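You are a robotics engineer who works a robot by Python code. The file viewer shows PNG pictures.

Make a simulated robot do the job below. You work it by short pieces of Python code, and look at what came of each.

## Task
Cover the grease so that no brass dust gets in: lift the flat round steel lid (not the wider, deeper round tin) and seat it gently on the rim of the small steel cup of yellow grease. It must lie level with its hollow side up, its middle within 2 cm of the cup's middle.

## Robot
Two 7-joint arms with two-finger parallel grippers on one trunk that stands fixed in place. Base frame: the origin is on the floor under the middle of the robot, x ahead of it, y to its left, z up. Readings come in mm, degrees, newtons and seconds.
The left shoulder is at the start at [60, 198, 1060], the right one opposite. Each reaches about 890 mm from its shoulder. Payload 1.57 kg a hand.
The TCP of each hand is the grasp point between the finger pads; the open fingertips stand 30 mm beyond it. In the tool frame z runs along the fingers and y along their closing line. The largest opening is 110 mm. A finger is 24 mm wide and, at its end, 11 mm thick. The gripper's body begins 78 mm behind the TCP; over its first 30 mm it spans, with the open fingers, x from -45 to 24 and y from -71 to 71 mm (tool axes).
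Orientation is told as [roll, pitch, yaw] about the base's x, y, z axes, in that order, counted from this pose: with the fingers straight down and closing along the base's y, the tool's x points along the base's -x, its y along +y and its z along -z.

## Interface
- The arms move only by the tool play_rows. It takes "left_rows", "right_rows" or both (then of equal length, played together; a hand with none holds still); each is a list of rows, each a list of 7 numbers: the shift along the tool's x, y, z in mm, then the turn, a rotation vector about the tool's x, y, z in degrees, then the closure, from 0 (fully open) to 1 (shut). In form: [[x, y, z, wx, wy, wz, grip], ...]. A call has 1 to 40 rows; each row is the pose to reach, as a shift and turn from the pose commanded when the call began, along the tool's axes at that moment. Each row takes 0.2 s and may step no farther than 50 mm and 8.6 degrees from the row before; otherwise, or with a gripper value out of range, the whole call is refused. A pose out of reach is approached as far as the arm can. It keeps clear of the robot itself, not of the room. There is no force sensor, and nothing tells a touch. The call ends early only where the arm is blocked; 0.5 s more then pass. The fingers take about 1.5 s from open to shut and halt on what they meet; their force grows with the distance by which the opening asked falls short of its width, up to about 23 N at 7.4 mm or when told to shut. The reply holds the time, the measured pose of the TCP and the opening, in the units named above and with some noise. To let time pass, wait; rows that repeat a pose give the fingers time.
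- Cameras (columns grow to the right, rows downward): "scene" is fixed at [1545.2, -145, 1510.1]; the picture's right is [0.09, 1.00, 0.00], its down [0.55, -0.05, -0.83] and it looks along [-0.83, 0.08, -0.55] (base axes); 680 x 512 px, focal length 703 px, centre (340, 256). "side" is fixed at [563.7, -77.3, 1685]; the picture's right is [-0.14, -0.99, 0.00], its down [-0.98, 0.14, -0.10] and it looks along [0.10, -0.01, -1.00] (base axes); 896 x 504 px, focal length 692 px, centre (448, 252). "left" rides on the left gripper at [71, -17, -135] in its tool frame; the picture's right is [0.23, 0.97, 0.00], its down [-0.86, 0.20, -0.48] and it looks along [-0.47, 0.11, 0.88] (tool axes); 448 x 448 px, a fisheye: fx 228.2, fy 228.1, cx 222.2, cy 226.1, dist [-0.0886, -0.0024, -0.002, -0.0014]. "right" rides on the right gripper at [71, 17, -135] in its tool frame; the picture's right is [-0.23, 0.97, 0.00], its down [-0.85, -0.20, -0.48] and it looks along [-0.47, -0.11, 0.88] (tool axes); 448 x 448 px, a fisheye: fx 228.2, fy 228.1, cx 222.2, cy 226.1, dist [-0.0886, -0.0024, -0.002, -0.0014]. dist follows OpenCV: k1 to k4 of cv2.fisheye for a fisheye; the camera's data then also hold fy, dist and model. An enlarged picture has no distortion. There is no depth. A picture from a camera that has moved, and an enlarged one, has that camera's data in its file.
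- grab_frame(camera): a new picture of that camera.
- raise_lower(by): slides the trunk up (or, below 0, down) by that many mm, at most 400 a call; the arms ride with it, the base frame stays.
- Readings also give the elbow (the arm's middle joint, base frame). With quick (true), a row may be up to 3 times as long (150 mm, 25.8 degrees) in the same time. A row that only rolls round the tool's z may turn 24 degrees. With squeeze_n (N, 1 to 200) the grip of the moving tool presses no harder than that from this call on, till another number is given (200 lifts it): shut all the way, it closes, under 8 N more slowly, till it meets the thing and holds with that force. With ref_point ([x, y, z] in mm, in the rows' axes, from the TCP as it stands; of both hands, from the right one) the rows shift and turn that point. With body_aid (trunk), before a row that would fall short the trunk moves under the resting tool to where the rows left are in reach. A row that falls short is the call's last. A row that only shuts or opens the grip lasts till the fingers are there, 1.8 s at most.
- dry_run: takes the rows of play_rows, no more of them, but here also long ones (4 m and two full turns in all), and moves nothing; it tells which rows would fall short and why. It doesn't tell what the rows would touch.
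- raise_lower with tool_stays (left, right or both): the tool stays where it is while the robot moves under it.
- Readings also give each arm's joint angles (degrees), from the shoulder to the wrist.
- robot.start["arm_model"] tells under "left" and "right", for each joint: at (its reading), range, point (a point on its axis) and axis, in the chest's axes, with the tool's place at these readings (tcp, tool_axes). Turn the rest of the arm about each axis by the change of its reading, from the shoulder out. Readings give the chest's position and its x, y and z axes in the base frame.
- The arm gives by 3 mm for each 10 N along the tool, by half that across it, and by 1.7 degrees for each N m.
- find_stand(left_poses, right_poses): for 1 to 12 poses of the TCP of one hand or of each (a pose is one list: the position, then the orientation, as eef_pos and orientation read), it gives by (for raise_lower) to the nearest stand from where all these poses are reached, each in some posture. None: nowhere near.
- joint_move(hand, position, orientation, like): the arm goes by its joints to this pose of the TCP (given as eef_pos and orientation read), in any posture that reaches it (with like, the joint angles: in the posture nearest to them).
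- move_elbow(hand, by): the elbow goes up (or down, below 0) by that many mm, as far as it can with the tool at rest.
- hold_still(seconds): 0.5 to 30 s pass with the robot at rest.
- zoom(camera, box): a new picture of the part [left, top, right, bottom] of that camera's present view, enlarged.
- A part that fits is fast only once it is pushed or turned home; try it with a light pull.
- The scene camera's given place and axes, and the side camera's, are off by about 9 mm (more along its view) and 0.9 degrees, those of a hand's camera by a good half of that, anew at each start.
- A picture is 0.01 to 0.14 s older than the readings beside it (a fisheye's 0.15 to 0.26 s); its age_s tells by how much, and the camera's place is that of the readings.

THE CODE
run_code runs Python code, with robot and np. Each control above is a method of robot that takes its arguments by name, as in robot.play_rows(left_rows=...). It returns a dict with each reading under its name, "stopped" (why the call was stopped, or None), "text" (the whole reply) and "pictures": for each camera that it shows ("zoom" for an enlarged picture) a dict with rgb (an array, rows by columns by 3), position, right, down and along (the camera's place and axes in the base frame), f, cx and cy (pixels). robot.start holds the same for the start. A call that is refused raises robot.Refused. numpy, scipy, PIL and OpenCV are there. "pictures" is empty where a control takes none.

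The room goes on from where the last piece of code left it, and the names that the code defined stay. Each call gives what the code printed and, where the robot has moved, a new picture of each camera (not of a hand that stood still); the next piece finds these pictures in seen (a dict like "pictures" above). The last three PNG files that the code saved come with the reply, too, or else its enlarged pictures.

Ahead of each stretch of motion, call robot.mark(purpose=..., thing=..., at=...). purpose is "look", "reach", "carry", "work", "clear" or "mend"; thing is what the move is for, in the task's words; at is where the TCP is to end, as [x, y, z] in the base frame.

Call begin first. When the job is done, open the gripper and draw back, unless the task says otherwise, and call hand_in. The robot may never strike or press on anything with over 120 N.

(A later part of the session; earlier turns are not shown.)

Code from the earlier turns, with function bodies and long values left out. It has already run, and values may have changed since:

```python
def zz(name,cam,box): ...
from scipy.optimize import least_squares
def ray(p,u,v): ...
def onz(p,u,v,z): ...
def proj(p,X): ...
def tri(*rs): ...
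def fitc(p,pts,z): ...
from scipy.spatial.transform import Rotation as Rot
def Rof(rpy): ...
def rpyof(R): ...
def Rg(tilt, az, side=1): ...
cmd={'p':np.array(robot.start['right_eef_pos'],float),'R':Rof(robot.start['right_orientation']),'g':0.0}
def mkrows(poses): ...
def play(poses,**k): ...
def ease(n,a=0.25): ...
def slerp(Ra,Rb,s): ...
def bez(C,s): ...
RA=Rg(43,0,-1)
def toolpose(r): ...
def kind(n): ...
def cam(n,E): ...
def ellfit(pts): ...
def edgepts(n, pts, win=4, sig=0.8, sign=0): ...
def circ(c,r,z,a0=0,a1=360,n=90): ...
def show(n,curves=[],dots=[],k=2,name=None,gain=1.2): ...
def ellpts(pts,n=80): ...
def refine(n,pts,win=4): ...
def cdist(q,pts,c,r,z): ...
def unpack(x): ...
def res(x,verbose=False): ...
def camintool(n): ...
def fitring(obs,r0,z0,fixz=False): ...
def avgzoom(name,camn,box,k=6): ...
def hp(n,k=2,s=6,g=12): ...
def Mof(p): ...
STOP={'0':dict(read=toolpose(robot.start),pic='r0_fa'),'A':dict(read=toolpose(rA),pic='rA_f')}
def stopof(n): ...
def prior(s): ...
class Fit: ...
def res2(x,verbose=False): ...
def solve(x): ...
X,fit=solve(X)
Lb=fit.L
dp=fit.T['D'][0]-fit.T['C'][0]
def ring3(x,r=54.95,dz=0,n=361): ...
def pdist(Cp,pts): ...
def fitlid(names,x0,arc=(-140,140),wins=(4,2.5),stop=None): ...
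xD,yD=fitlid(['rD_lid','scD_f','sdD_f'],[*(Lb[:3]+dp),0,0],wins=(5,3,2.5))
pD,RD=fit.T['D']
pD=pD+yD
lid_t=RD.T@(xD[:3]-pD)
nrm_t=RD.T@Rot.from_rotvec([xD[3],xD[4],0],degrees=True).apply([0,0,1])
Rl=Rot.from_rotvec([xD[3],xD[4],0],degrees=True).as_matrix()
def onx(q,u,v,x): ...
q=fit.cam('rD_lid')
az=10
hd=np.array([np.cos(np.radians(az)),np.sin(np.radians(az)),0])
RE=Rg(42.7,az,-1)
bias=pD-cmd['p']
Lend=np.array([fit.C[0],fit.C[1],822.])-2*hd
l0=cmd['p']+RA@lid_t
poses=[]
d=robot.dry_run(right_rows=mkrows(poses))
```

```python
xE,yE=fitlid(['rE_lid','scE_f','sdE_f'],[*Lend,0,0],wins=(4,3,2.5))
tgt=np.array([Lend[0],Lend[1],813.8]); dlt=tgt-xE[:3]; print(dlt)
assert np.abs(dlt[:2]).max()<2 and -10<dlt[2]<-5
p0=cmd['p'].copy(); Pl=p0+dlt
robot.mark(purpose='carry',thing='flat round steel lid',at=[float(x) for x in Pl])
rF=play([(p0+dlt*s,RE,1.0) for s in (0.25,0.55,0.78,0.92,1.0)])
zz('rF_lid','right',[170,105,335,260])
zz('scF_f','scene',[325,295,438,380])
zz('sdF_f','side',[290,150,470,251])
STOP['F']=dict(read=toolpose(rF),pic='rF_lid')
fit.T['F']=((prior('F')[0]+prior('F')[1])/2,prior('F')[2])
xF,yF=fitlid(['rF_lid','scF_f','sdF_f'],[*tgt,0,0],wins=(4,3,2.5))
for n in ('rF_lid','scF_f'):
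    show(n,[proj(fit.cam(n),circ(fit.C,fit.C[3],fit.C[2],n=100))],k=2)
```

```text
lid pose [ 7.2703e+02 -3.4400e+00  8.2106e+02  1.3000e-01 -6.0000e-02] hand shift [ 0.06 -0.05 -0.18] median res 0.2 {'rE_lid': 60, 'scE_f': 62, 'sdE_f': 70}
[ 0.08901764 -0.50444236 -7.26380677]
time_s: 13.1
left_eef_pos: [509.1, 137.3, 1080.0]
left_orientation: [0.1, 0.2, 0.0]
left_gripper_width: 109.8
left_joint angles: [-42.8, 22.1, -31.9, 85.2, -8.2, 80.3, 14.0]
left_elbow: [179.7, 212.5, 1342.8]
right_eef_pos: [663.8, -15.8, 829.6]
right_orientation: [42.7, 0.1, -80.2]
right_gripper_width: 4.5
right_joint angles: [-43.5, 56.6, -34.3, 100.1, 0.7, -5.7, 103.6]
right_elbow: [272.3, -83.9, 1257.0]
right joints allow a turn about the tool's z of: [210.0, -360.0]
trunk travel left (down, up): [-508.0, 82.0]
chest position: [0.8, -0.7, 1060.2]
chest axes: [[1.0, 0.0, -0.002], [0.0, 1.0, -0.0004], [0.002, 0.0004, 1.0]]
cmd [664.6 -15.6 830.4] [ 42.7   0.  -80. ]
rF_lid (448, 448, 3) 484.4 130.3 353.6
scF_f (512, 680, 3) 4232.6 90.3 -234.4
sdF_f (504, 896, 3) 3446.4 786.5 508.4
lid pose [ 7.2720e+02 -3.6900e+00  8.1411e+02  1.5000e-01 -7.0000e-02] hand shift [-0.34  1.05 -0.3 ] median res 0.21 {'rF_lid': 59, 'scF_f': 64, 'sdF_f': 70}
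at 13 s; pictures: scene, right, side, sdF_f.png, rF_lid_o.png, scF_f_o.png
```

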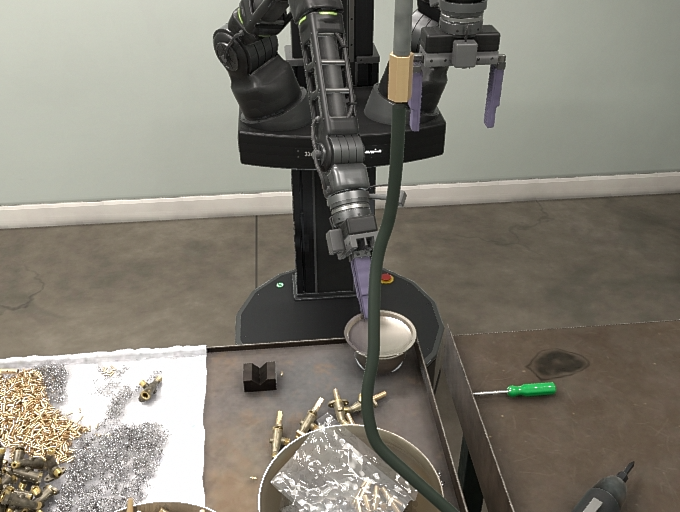

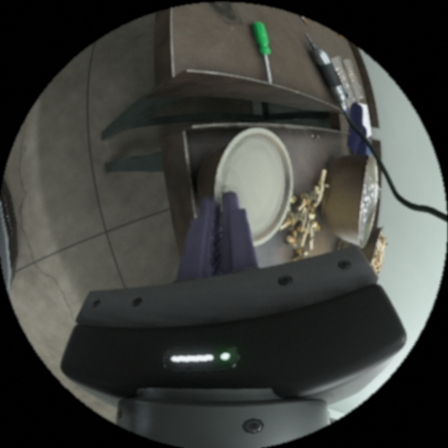

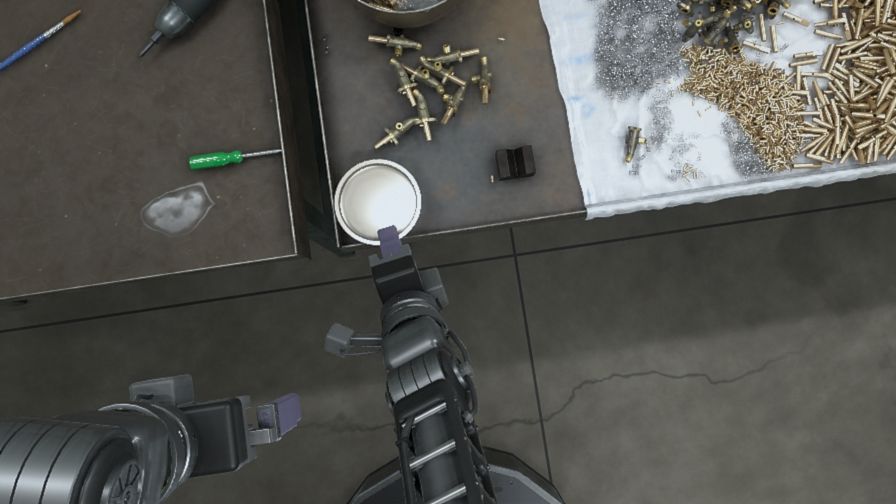

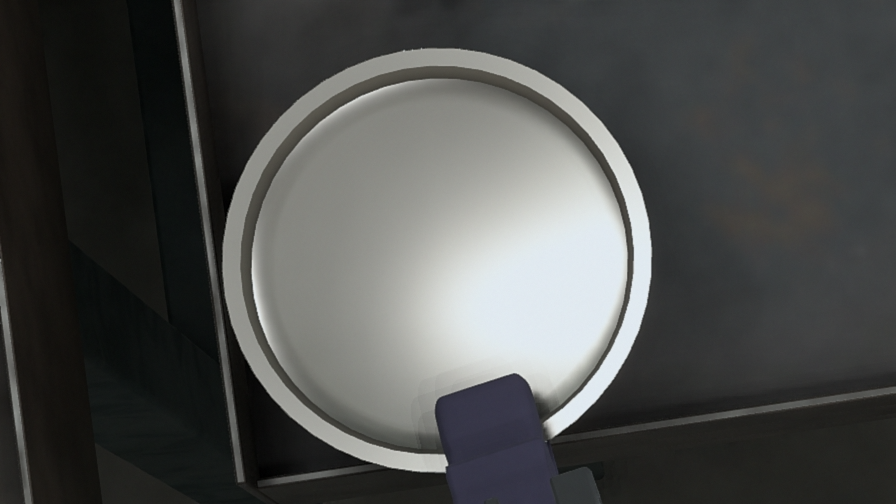

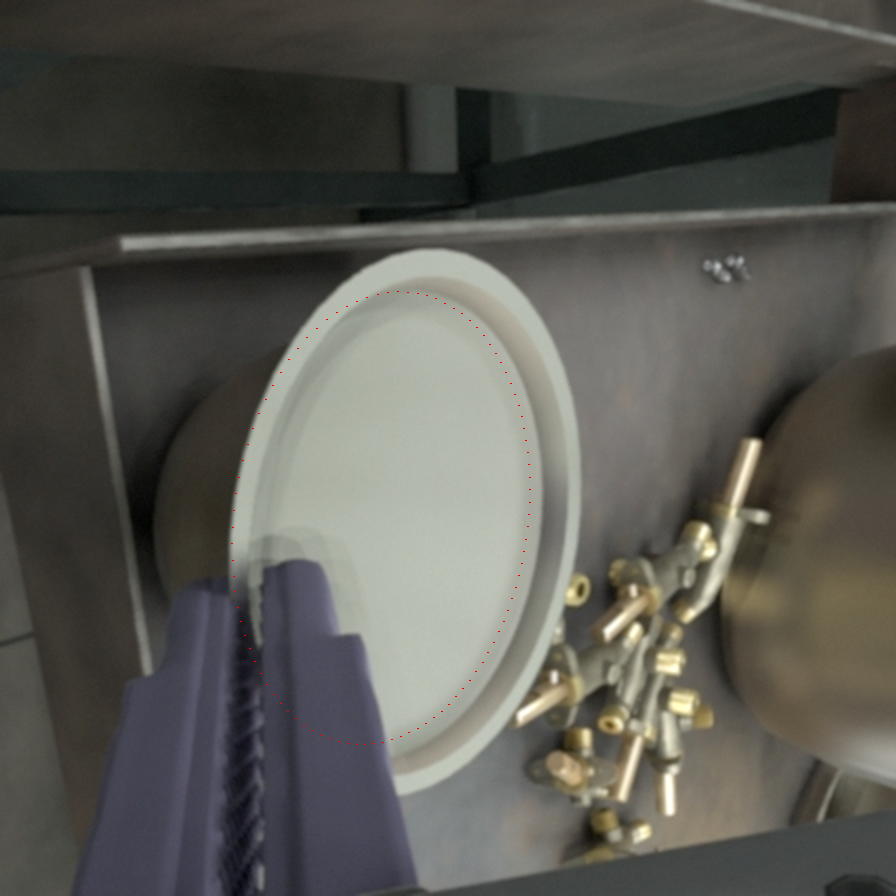

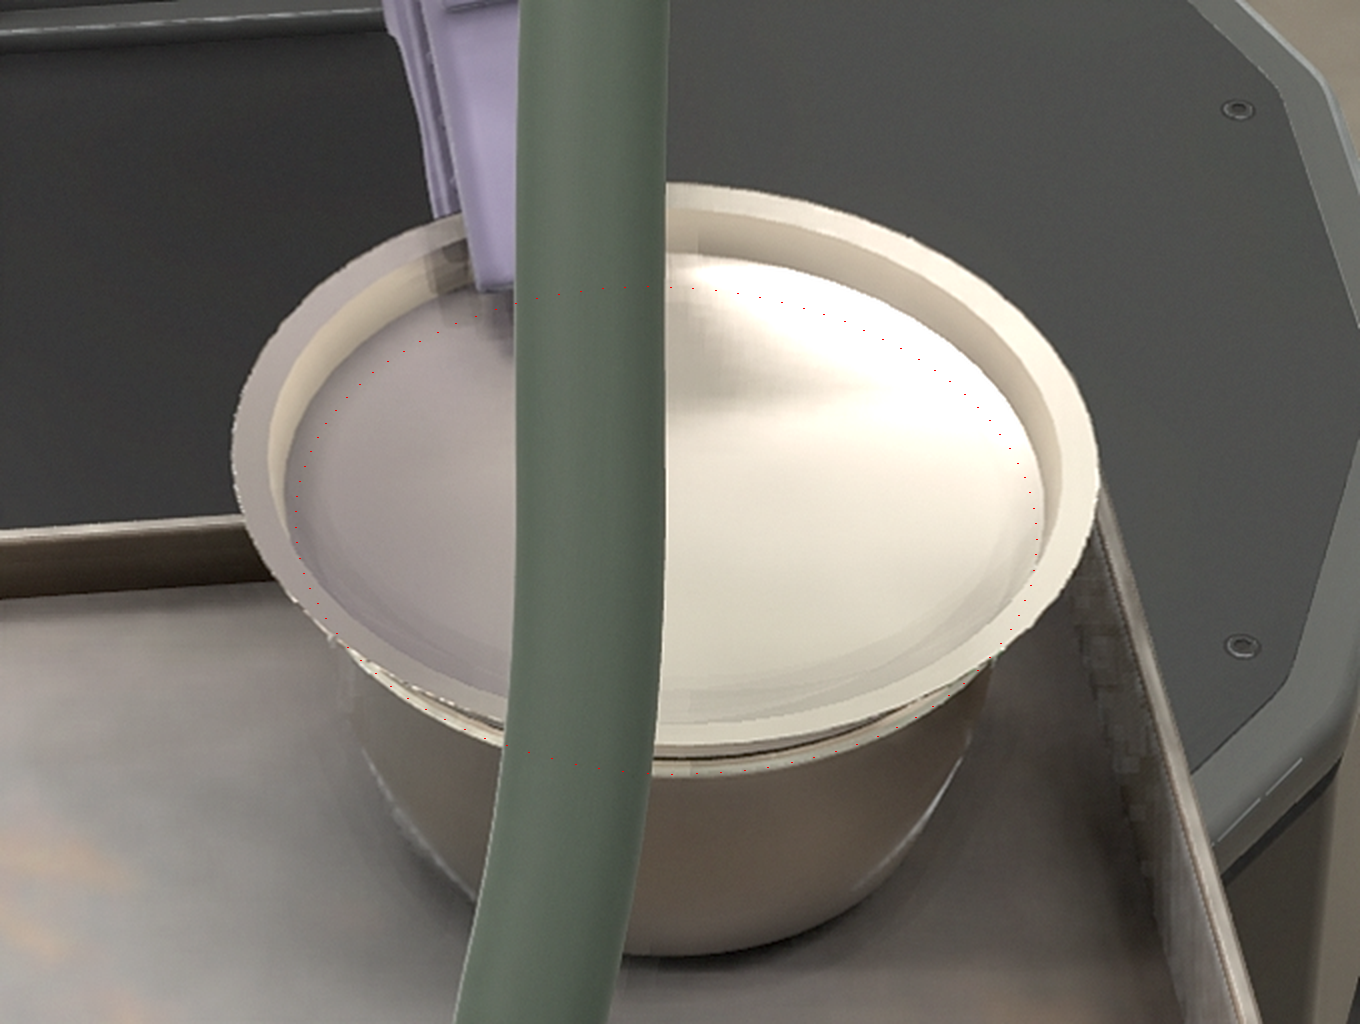

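```python
Pl=cmd['p']+[0,0,-0.8]
robot.mark(purpose='clear',thing='flat round steel lid',at=[float(x) for x in Pl])
rG=play([(Pl,RE,1.0),(Pl,RE,1-28/110)])
zz('rG_lid','right',[170,105,335,260])
zz('scG_f','scene',[325,295,438,380])
zz('sdG_f','side',[290,150,470,251])
STOP['G']=dict(read=toolpose(rG),pic='rG_lid')
fit.T['G']=((prior('G')[0]+prior('G')[1])/2,prior('G')[2])
xG,yG=fitlid(['rG_lid','scG_f','sdG_f'],xF,wins=(5,3,2.5))
for n in ('rG_lid','scG_f'):
    show(n,[proj(fit.cam(n),circ(fit.C,fit.C[3],fit.C[2],n=100))],k=2)
```

```text
time_s: 14.2
left_eef_pos: [509.2, 137.3, 1080.0]
left_orientation: [0.1, 0.2, 0.0]
left_gripper_width: 109.8
left_joint angles: [-42.8, 22.2, -32.0, 85.1, -8.2, 80.3, 14.0]
left_elbow: [179.7, 212.5, 1342.8]
right_eef_pos: [664.4, -16.2, 829.1]
right_orientation: [42.6, 0.1, -80.2]
right_gripper_width: 28.5
right_joint angles: [-43.4, 56.8, -34.3, 100.0, 0.7, -5.7, 103.6]
right_elbow: [271.9, -84.1, 1254.5]
right joints allow a turn about the tool's z of: [210.0, -360.0]
trunk travel left (down, up): [-508.0, 82.0]
chest position: [0.8, -0.7, 1060.2]
chest axes: [[1.0, 0.0, -0.002], [0.0, 1.0, -0.0004], [0.002, 0.0004, 1.0]]
cmd [664.6 -15.6 829.6] [ 42.7   0.  -80. ]
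rG_lid (448, 448, 3) 484.4 130.3 353.6
scG_f (512, 680, 3) 4232.6 90.3 -234.4
sdG_f (504, 896, 3) 3446.4 786.5 508.4
lid pose [ 7.2713e+02 -3.5700e+00  8.1409e+02 -3.0000e-02 -1.2000e-01] hand shift [-0.72  1.19 -0.04] median res 0.2 {'rG_lid': 56, 'scG_f': 65, 'sdG_f': 70}
at 14 s; pictures: scene, right, side, sdG_f.png, rG_lid_o.png, scG_f_o.png
```

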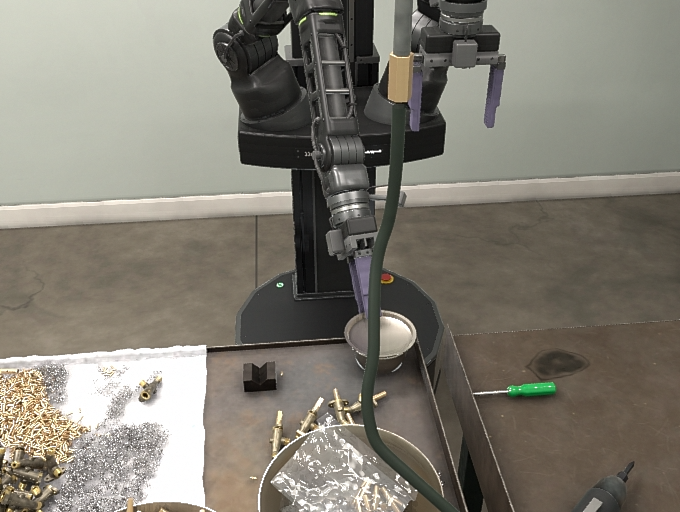

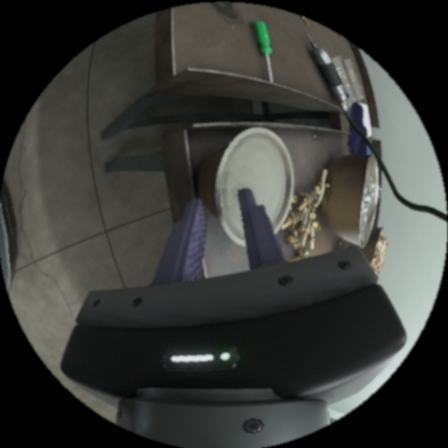

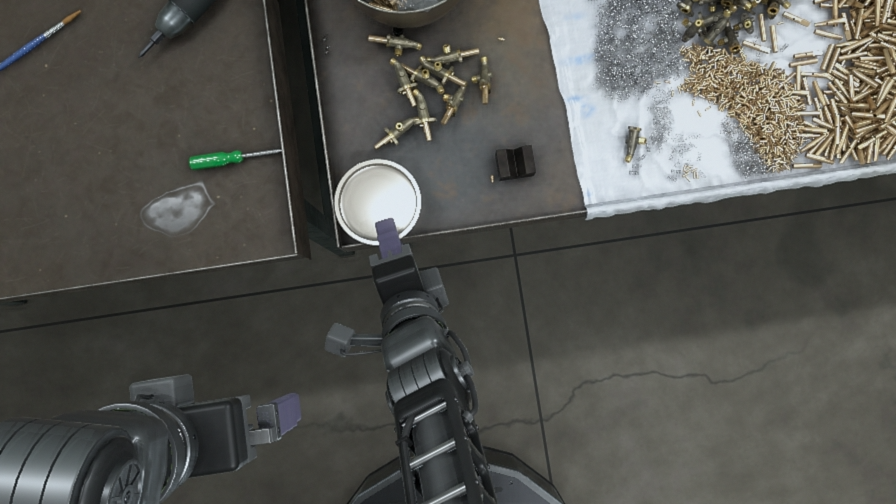

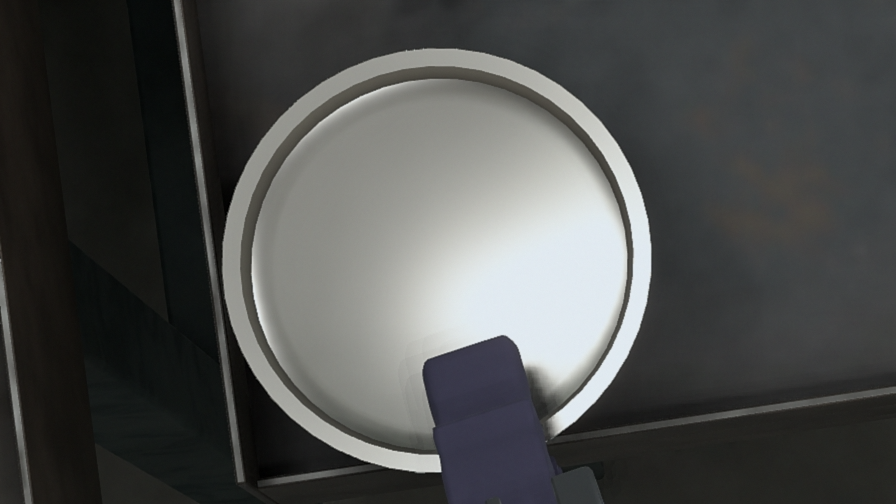

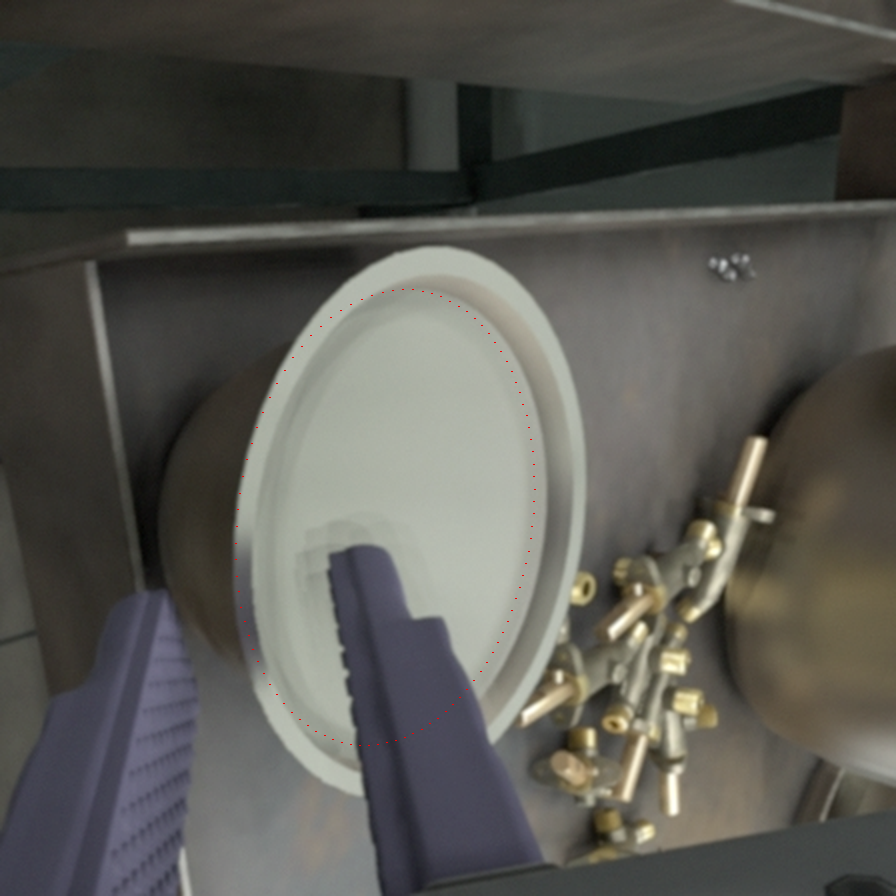

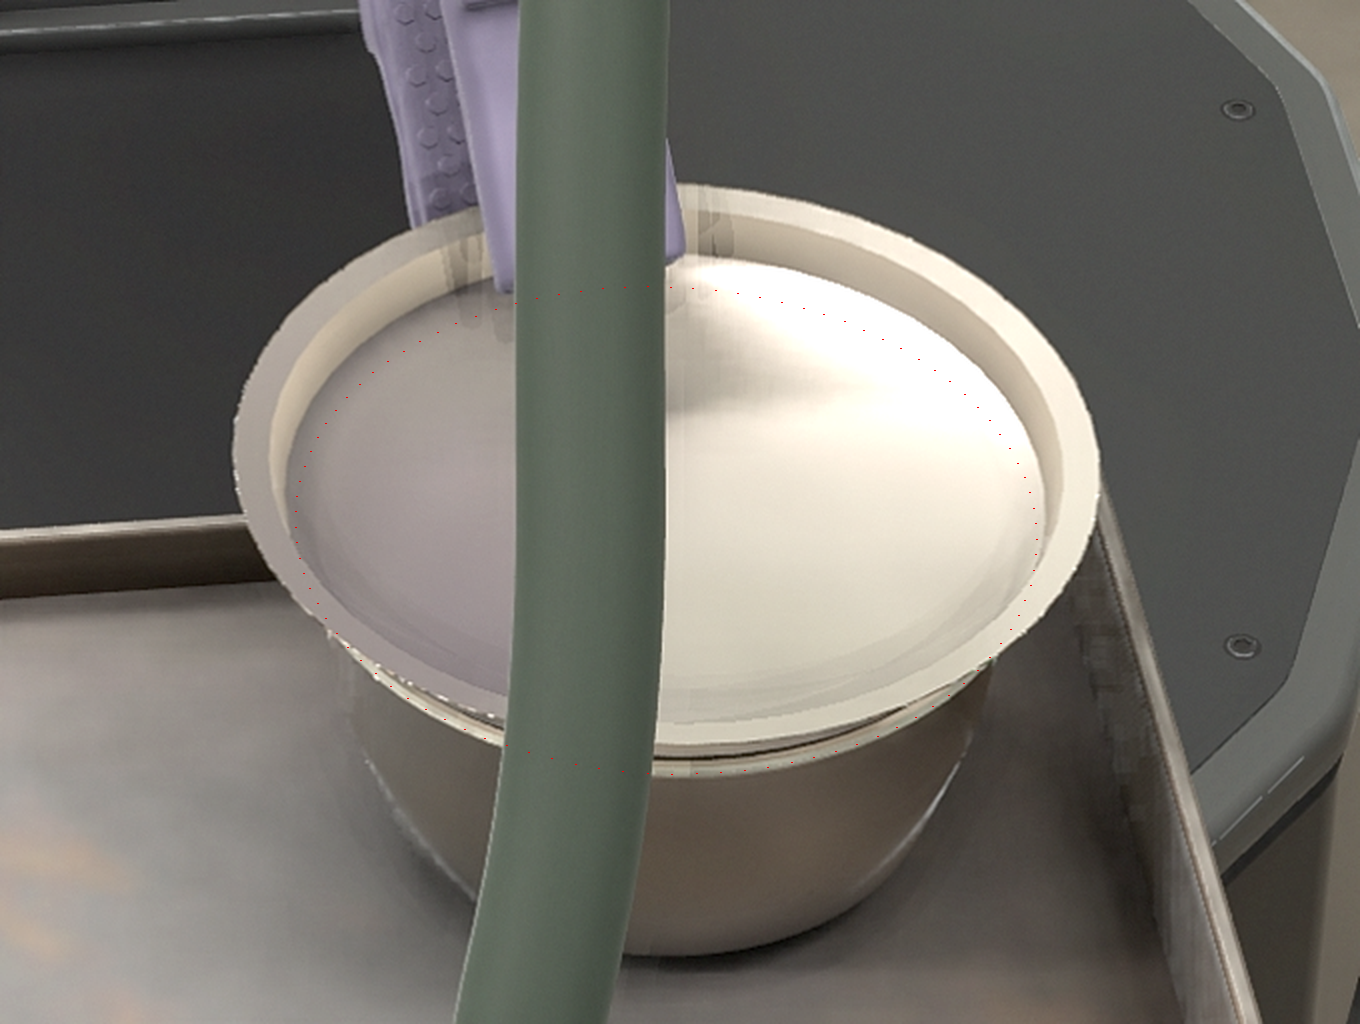

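```python
p0=cmd['p'].copy(); zE=RE[:,2]; W=np.array([570,-75,895.]); g0=cmd['g']
ss=ease(8,0.35)
poses=[(bez([p0,p0-65*zE,W],s),RE,g0*(1-np.clip((s-0.15)/0.8,0,1))) for s in ss]
d=robot.dry_run(right_rows=mkrows(poses)); print(d['text'])
if 'every row is in reach' in d['text']:
    robot.mark(purpose='clear',thing='flat round steel lid',at=[float(x) for x in W])
    rH=play(poses)
    zz('scH_f','scene',[325,295,438,380])
    zz('sdH_f','side',[290,150,470,251])
    xH,yH=fitlid(['scH_f','sdH_f'],xG,arc=(-180,175),wins=(4,3,2.5))
    print('offset from cup middle',(xH[:2]-fit.C[:2]).round(1))
    zz('rH_lid','right',[200,50,330,180])
```

```text
every row is in reach
time_s: 16.3
left_eef_pos: [509.3, 137.1, 1079.9]
left_orientation: [0.1, 0.2, 0.0]
left_gripper_width: 109.8
left_joint angles: [-42.7, 22.2, -31.9, 85.0, -8.2, 80.3, 13.9]
left_elbow: [179.7, 212.5, 1342.8]
right_eef_pos: [568.6, -73.5, 895.6]
right_orientation: [42.9, 0.1, -80.0]
right_gripper_width: 110.0
right_joint angles: [-55.7, 35.3, -44.9, 125.8, -0.4, -9.6, 97.5]
right_elbow: [192.6, -139.2, 1335.6]
right joints allow a turn about the tool's z of: [150.0, -340.0]
trunk travel left (down, up): [-508.0, 82.0]
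chest position: [0.5, -0.8, 1060.2]
chest axes: [[1.0, 0.0, -0.0017], [0.0, 1.0, -0.0002], [0.0017, 0.0002, 1.0]]
cmd [570. -75. 895.] [ 42.7   0.  -80. ]
scH_f (512, 680, 3) 4232.6 90.3 -234.4
sdH_f (504, 896, 3) 3446.4 786.5 508.4
lid pose [ 7.2711e+02 -3.5500e+00  8.1404e+02 -0.0000e+00 -2.1000e-01] hand shift [0. 0. 0.] median res 0.2 {'scH_f': 60, 'sdH_f': 70}
offset from cup middle [-2.  0.]
rH_lid (448, 448, 3) 400.2 88.9 530.6
at 16 s; pictures: scene, right, side, scH_f.png, sdH_f.png, rH_lid.png
```

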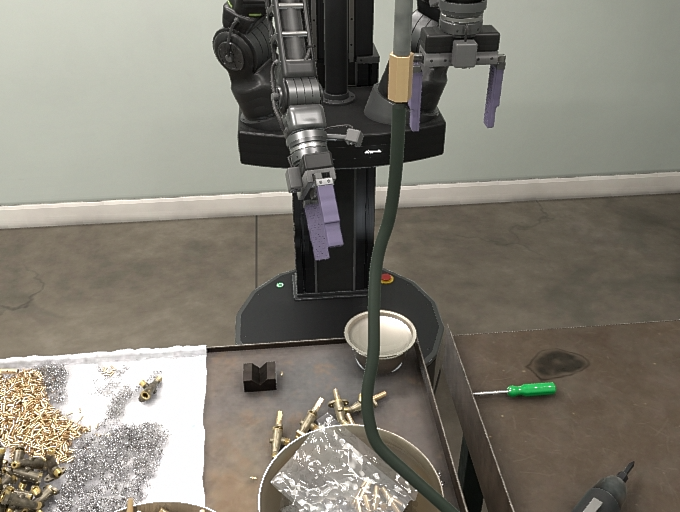

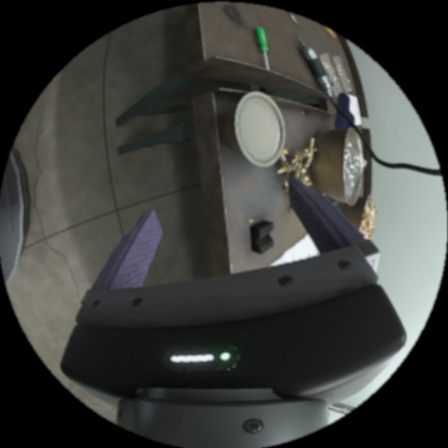

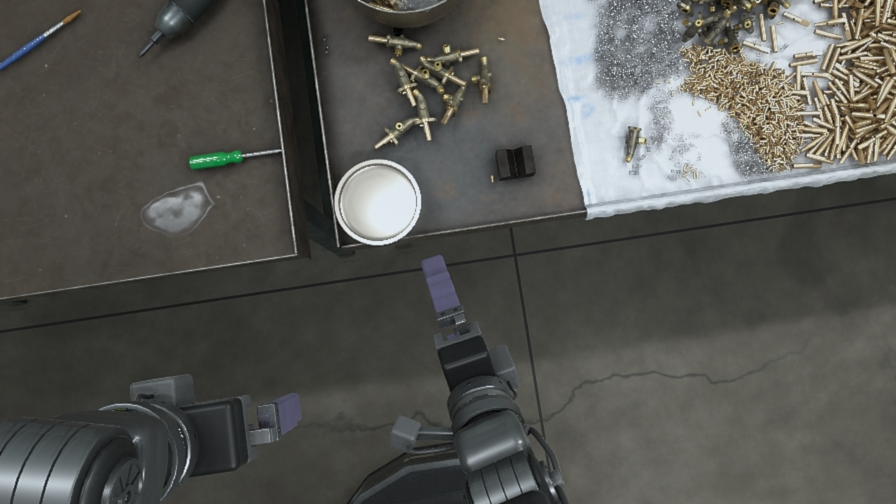

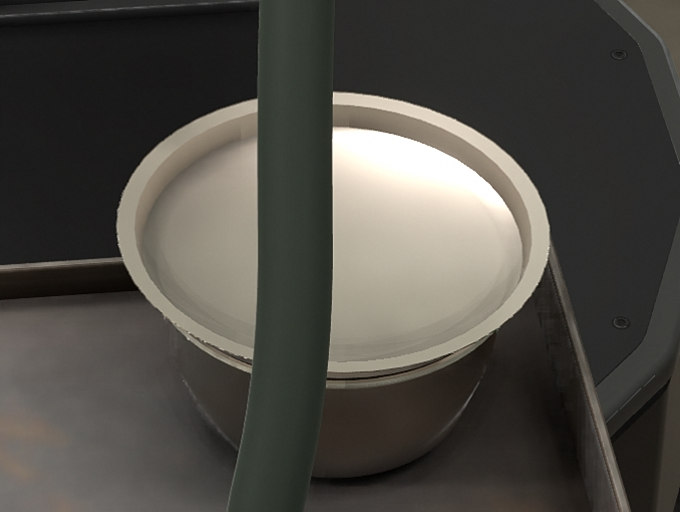

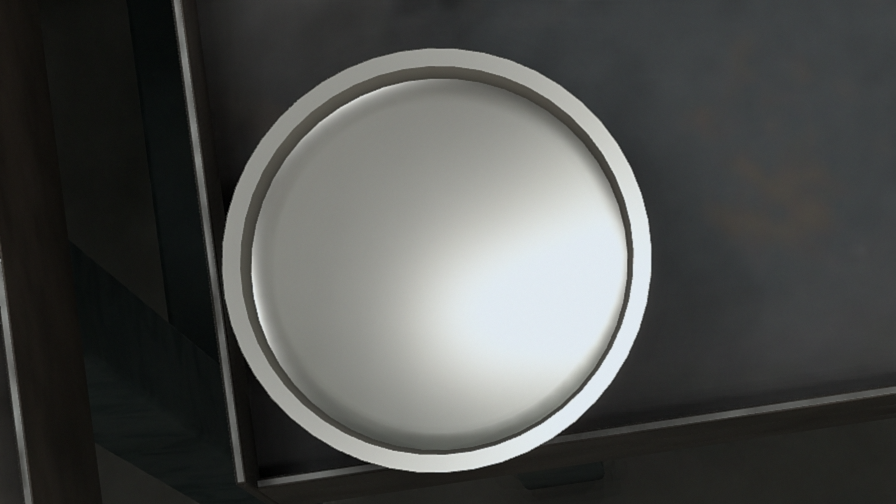

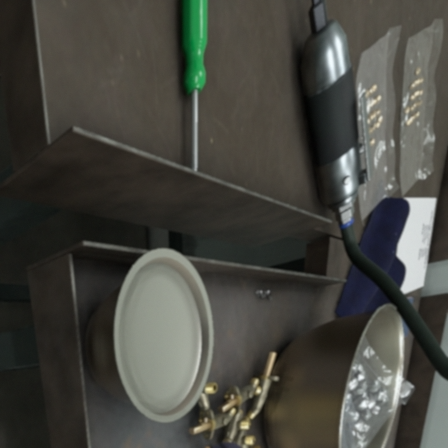

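Request:
hand_in()

```text
Handed in.
```

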